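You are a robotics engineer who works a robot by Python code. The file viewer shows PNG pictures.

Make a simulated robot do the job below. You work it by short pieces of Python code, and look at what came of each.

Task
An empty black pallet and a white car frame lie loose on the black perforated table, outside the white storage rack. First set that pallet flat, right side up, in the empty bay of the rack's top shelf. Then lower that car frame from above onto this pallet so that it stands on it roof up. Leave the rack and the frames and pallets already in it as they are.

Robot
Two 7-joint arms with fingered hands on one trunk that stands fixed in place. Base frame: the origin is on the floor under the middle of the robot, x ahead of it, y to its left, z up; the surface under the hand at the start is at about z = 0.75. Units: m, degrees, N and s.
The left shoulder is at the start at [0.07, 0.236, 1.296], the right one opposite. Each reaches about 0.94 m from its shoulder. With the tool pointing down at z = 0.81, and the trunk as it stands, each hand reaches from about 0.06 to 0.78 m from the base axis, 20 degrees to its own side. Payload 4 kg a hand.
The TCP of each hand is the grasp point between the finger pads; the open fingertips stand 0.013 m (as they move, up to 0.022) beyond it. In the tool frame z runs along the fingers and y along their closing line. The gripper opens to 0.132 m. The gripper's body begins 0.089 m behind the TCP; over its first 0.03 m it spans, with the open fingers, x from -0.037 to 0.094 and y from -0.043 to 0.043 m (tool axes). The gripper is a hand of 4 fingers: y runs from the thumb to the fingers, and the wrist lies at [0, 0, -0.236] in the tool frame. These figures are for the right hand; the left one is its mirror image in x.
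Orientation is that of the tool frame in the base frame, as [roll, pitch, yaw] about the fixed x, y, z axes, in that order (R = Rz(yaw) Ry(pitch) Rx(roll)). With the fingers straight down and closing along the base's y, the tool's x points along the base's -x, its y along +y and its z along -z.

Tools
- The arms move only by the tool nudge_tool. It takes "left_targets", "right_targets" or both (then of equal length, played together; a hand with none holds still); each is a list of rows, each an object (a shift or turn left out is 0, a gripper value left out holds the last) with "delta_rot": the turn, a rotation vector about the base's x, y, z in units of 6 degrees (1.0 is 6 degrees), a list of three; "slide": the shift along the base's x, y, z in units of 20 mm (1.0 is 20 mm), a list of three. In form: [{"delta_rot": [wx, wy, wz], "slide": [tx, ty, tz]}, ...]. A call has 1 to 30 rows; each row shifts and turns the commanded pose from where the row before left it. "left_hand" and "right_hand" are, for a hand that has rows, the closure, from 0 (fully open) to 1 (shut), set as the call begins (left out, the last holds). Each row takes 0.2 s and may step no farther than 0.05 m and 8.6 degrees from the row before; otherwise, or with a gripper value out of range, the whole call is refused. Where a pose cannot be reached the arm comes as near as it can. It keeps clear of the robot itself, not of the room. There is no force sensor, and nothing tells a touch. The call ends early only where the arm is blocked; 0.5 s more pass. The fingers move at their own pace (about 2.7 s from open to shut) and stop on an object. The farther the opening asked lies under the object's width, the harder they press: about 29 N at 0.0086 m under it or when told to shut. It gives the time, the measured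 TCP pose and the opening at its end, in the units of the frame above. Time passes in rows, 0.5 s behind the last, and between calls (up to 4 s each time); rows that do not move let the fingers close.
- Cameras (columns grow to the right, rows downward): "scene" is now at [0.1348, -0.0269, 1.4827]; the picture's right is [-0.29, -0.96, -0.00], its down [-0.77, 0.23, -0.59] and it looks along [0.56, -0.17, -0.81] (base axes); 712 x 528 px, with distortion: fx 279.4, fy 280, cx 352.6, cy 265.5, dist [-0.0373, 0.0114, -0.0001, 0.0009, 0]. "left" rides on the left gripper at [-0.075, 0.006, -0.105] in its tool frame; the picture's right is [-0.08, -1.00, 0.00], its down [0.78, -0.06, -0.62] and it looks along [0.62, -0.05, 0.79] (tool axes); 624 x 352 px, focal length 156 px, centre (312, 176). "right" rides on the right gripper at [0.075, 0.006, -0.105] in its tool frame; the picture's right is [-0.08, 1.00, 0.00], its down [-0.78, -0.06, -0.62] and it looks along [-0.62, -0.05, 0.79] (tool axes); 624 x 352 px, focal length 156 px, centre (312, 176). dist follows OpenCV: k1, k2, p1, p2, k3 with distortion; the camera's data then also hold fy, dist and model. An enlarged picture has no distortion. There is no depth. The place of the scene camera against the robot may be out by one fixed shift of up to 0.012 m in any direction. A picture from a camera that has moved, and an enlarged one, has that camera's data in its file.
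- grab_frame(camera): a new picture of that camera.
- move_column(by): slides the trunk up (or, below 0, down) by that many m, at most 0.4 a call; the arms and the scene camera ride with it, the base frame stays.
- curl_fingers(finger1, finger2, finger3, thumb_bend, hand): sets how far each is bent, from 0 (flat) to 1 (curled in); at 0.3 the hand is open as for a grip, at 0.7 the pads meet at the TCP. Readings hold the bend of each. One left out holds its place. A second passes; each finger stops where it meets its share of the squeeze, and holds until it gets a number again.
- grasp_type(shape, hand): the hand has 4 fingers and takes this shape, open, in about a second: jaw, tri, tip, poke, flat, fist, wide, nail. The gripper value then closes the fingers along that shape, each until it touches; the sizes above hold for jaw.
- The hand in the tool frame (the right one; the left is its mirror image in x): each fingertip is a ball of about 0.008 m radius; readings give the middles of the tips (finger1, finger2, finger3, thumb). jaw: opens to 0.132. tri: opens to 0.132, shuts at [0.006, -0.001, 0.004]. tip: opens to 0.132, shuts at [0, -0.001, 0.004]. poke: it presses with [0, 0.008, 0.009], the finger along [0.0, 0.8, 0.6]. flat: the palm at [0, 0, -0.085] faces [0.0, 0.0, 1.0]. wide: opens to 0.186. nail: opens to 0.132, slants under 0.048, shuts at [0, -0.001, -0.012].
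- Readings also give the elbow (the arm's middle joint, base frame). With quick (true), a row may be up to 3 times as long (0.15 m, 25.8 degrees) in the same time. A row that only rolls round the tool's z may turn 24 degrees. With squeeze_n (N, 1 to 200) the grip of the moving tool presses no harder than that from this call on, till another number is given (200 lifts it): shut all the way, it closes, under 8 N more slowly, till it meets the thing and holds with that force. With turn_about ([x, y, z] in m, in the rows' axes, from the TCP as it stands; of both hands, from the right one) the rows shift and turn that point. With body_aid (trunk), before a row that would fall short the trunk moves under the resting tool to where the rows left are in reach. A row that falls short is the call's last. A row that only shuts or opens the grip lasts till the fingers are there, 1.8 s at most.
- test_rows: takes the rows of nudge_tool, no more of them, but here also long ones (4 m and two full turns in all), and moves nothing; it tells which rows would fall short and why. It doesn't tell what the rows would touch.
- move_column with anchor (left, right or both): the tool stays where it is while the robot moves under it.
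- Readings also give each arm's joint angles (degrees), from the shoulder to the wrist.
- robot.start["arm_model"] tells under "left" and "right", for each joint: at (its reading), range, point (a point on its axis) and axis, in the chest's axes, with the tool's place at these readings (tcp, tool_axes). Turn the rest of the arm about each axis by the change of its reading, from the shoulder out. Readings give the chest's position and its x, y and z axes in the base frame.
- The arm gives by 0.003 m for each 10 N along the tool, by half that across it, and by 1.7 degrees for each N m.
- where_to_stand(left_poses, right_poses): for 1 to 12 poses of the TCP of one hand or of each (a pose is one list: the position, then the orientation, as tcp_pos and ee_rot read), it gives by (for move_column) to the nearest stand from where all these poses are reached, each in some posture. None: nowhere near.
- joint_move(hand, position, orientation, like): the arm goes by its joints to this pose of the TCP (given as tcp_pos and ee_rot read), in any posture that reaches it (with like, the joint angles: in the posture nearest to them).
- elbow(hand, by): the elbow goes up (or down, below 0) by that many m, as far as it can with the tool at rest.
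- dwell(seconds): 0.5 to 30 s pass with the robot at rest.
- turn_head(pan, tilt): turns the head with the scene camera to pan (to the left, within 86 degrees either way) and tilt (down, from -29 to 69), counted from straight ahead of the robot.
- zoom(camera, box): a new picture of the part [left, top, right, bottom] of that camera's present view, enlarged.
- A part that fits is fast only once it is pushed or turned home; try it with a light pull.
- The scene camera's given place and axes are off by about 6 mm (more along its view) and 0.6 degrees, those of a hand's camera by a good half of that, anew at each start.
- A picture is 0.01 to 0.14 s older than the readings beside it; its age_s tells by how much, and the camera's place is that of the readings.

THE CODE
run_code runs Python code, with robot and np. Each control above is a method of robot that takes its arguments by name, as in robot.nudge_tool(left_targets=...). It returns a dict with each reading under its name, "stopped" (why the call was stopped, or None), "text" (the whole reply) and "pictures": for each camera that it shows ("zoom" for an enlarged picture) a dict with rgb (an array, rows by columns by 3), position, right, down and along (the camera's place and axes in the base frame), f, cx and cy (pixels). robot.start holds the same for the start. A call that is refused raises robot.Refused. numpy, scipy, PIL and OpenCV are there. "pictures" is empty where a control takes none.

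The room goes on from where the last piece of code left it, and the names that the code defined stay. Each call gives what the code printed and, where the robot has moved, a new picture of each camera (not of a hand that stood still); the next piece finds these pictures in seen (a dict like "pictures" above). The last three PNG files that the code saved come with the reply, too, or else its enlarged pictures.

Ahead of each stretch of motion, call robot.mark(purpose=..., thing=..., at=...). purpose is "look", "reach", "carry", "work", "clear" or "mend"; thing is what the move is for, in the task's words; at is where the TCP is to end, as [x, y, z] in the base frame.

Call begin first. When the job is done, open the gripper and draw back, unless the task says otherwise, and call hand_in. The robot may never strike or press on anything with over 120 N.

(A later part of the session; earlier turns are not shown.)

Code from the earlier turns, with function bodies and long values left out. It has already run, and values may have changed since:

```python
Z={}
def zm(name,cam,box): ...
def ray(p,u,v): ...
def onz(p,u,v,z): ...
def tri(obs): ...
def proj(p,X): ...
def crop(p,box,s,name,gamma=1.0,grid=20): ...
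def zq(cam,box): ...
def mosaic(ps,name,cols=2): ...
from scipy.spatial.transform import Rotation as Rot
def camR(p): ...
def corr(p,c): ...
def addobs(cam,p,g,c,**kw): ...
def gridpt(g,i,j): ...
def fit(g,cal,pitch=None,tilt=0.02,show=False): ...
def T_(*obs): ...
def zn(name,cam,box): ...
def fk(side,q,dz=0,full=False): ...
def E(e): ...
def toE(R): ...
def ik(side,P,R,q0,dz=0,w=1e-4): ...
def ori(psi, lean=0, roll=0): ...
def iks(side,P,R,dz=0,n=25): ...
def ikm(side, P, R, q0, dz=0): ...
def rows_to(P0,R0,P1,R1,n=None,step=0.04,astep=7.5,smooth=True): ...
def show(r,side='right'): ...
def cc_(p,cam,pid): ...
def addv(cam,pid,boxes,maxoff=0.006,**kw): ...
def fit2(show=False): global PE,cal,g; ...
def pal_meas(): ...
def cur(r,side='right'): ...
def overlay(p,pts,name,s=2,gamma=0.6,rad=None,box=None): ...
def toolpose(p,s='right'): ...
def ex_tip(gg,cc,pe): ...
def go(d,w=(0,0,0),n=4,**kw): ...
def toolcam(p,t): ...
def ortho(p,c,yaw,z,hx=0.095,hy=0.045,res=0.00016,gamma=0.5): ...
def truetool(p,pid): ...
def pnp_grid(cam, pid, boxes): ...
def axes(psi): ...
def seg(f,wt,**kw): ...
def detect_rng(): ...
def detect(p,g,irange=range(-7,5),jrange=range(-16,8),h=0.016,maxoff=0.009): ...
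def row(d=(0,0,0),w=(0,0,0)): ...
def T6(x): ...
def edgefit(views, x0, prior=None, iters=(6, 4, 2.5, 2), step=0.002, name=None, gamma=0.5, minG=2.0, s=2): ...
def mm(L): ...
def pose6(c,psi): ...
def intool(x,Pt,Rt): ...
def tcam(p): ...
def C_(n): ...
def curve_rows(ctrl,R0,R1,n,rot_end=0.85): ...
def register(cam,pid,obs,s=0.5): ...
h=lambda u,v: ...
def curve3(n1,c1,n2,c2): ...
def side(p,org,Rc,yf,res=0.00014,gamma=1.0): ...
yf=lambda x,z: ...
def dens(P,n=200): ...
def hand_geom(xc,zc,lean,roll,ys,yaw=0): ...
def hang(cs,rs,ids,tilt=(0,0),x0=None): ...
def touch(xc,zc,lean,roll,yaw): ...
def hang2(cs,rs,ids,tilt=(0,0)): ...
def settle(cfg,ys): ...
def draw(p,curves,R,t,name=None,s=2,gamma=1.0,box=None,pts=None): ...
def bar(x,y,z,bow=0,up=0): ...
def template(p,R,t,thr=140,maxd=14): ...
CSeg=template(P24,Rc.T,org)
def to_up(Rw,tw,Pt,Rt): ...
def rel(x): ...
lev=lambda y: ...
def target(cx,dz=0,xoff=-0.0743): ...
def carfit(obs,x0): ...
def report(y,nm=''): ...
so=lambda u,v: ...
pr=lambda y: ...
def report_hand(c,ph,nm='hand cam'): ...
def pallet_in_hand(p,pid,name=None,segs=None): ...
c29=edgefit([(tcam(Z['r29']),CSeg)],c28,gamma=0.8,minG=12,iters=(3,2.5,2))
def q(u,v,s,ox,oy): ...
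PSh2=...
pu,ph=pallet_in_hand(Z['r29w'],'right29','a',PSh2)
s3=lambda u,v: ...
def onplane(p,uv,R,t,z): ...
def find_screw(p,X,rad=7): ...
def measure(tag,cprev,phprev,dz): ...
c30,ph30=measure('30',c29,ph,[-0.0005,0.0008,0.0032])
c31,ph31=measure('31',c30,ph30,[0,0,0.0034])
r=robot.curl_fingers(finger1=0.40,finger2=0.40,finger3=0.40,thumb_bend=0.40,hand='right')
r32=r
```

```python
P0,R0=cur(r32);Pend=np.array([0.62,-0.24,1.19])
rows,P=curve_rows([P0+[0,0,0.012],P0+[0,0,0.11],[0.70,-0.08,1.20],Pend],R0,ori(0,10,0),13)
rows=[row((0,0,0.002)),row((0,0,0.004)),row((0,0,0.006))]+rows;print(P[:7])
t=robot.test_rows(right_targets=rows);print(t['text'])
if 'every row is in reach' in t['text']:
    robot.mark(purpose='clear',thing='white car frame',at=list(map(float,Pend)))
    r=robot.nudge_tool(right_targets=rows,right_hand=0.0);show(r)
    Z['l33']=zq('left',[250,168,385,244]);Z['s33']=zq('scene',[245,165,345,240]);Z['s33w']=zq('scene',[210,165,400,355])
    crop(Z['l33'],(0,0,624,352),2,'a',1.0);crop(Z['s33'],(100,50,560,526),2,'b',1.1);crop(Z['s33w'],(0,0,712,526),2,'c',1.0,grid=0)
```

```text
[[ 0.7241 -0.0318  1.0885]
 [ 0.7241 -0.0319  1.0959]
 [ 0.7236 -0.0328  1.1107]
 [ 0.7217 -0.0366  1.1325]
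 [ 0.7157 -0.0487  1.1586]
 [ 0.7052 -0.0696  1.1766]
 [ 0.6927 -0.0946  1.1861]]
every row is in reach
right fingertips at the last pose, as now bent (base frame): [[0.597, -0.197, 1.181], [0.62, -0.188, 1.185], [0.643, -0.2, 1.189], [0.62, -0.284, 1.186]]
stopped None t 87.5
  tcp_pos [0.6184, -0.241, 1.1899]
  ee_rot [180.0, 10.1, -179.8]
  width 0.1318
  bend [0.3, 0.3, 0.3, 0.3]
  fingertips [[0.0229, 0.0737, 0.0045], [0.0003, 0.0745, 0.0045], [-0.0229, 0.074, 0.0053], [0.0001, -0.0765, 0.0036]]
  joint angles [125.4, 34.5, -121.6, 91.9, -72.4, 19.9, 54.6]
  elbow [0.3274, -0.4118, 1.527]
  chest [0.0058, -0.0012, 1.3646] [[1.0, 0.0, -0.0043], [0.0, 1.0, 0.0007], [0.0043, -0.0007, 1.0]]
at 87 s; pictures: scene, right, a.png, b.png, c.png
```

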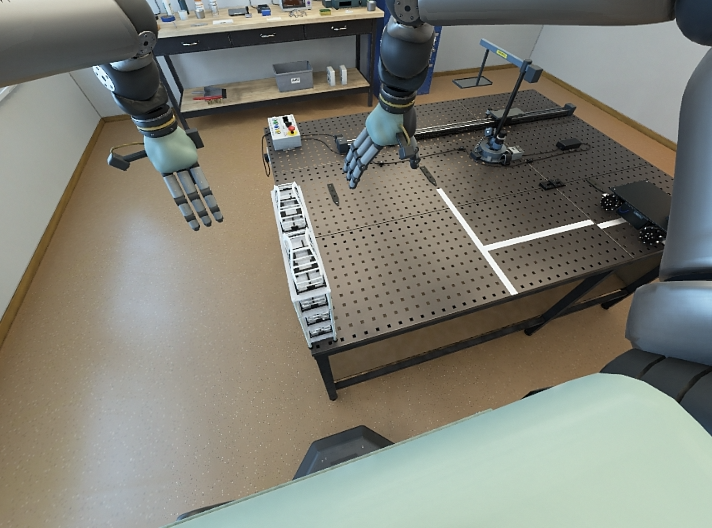

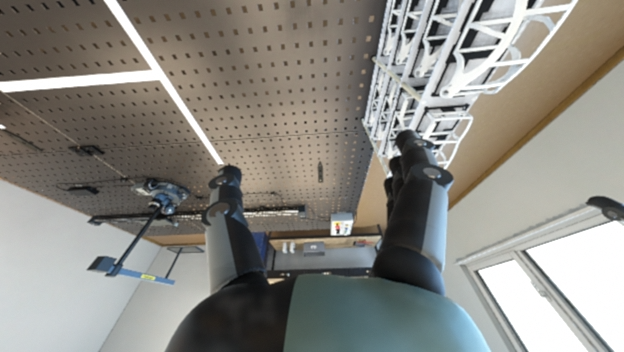

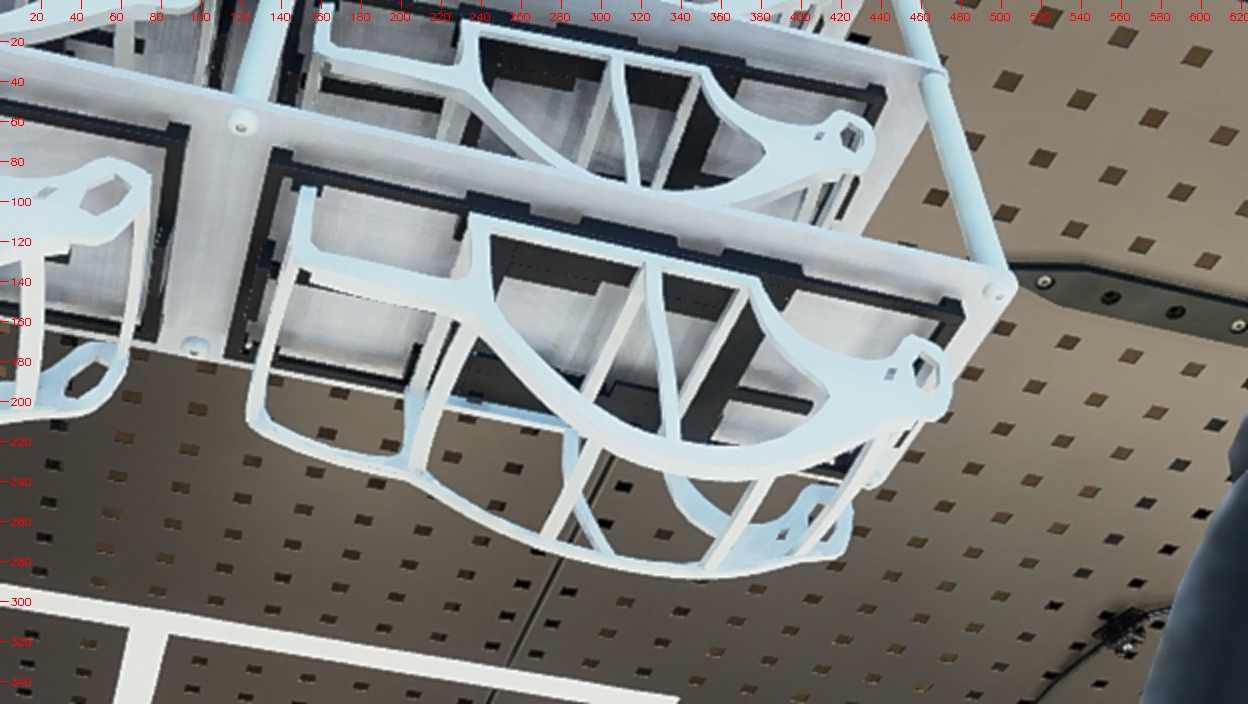

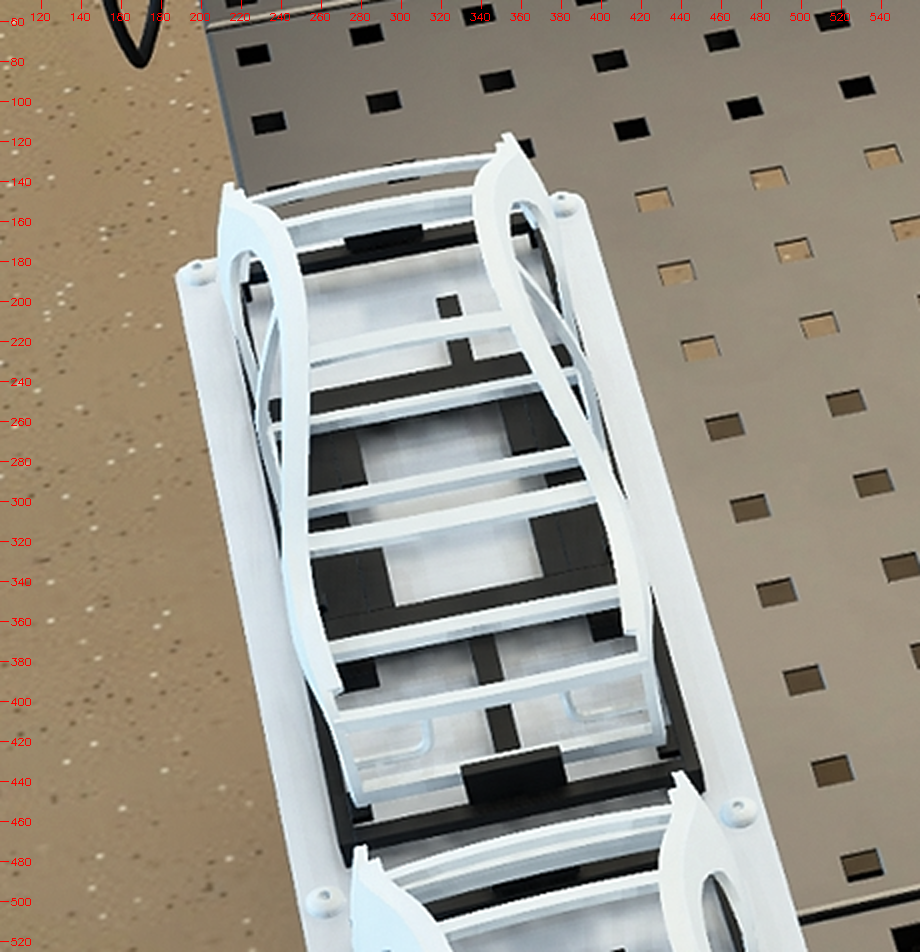

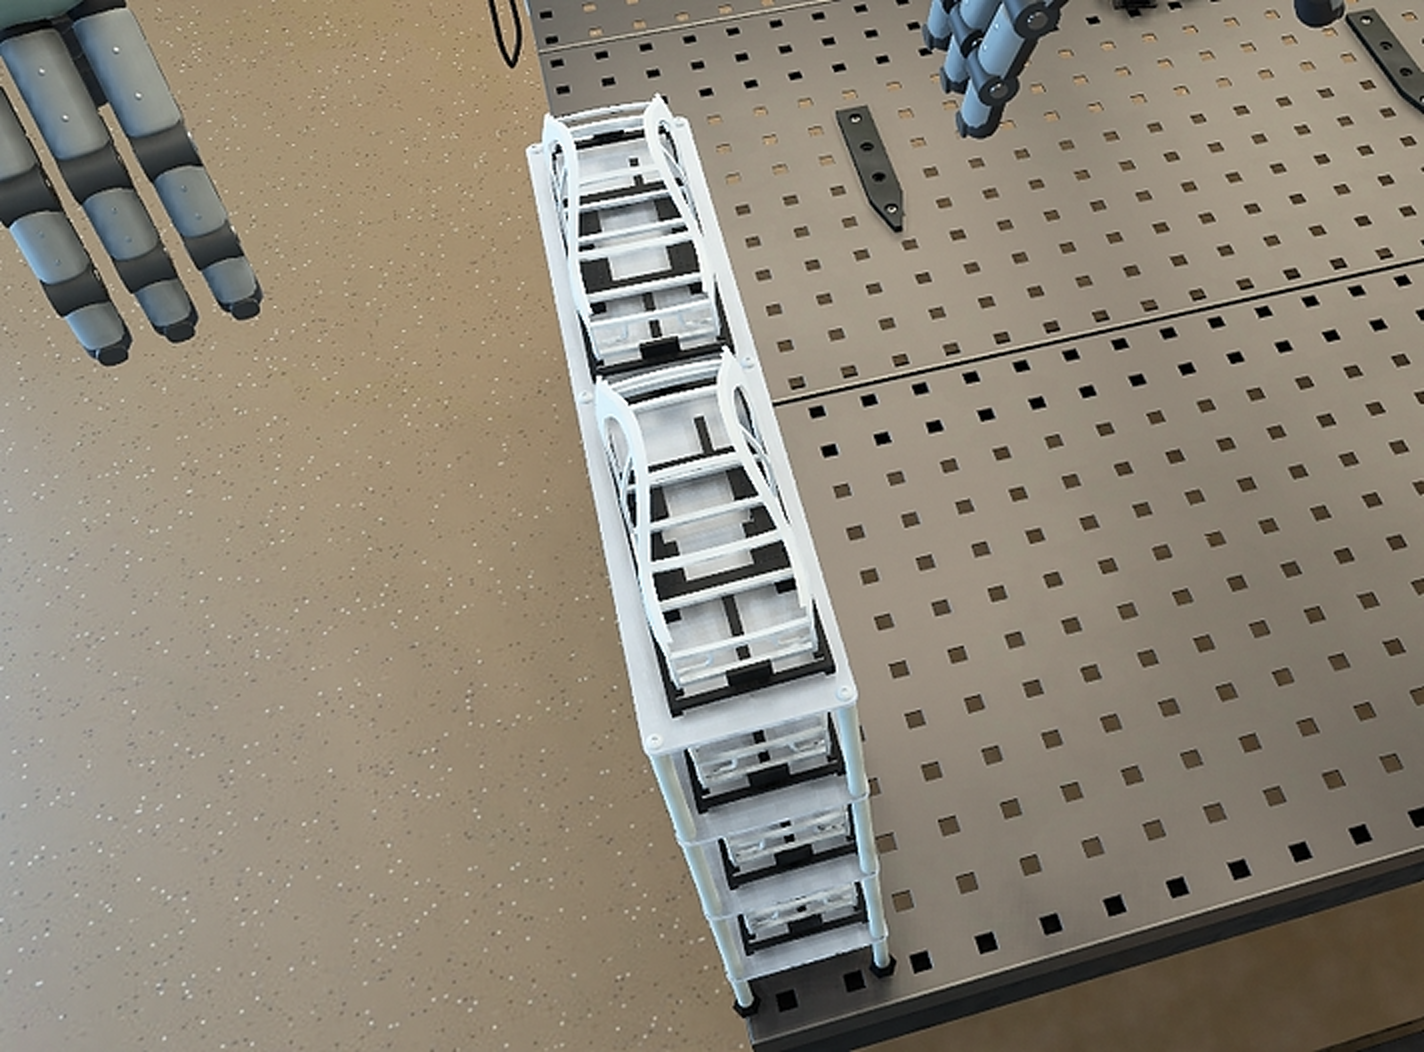

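```python
Z['r33']=zq('right',[385,70,505,170]);crop(Z['r33'],(80,0,560,352),3,'a',0.8,grid=0)
pnp_grid('scene','scene33',[[325,215,465,320],[420,170,560,275],[320,150,440,240]])
pn=cc_(zq('scene',[255,205,355,310]),'scene','scene33')
a=ortho(C_('rack_top'),[0.543,-0.03],0,1.0433,hx=0.1,hy=0.047,gamma=1.0);b=ortho(pn,[0.543,-0.03],0,1.0433,hx=0.1,hy=0.047,gamma=1.0)
mosaic([a,b],'b',1)
```

```text
scene33 222 rms 0.08972818154253823 [-0.16    0.0903 -0.0531] [ 0.0066  0.0094 -0.0014]
at 87 s; pictures: a.png, b.png
```

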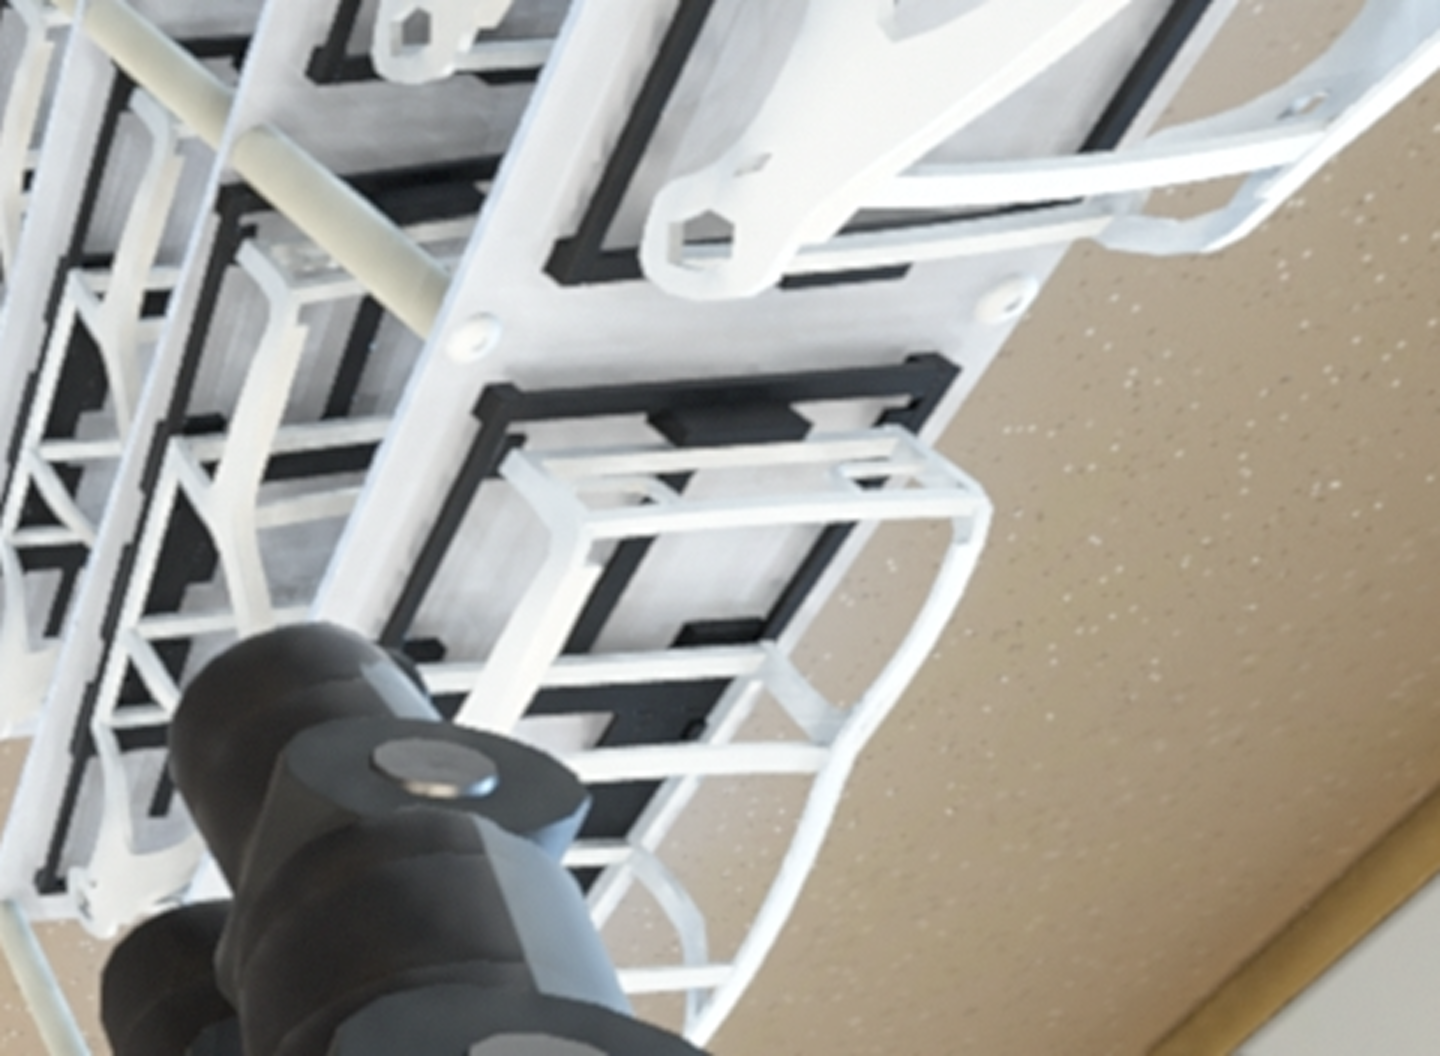

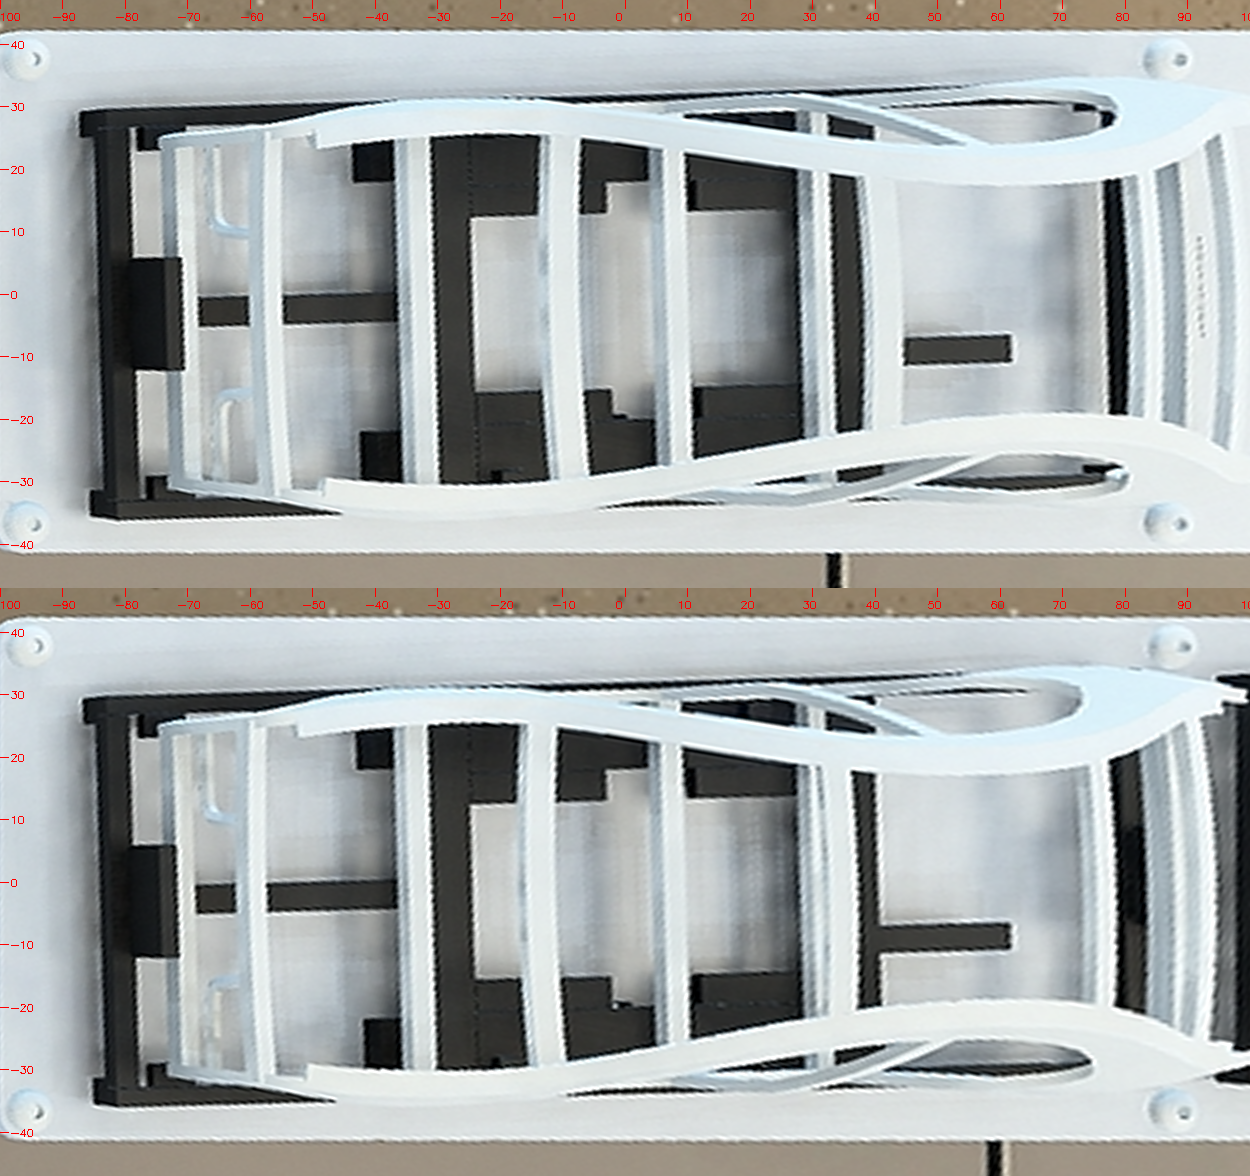

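Request:
hand_in()

```text
Handed in.
```

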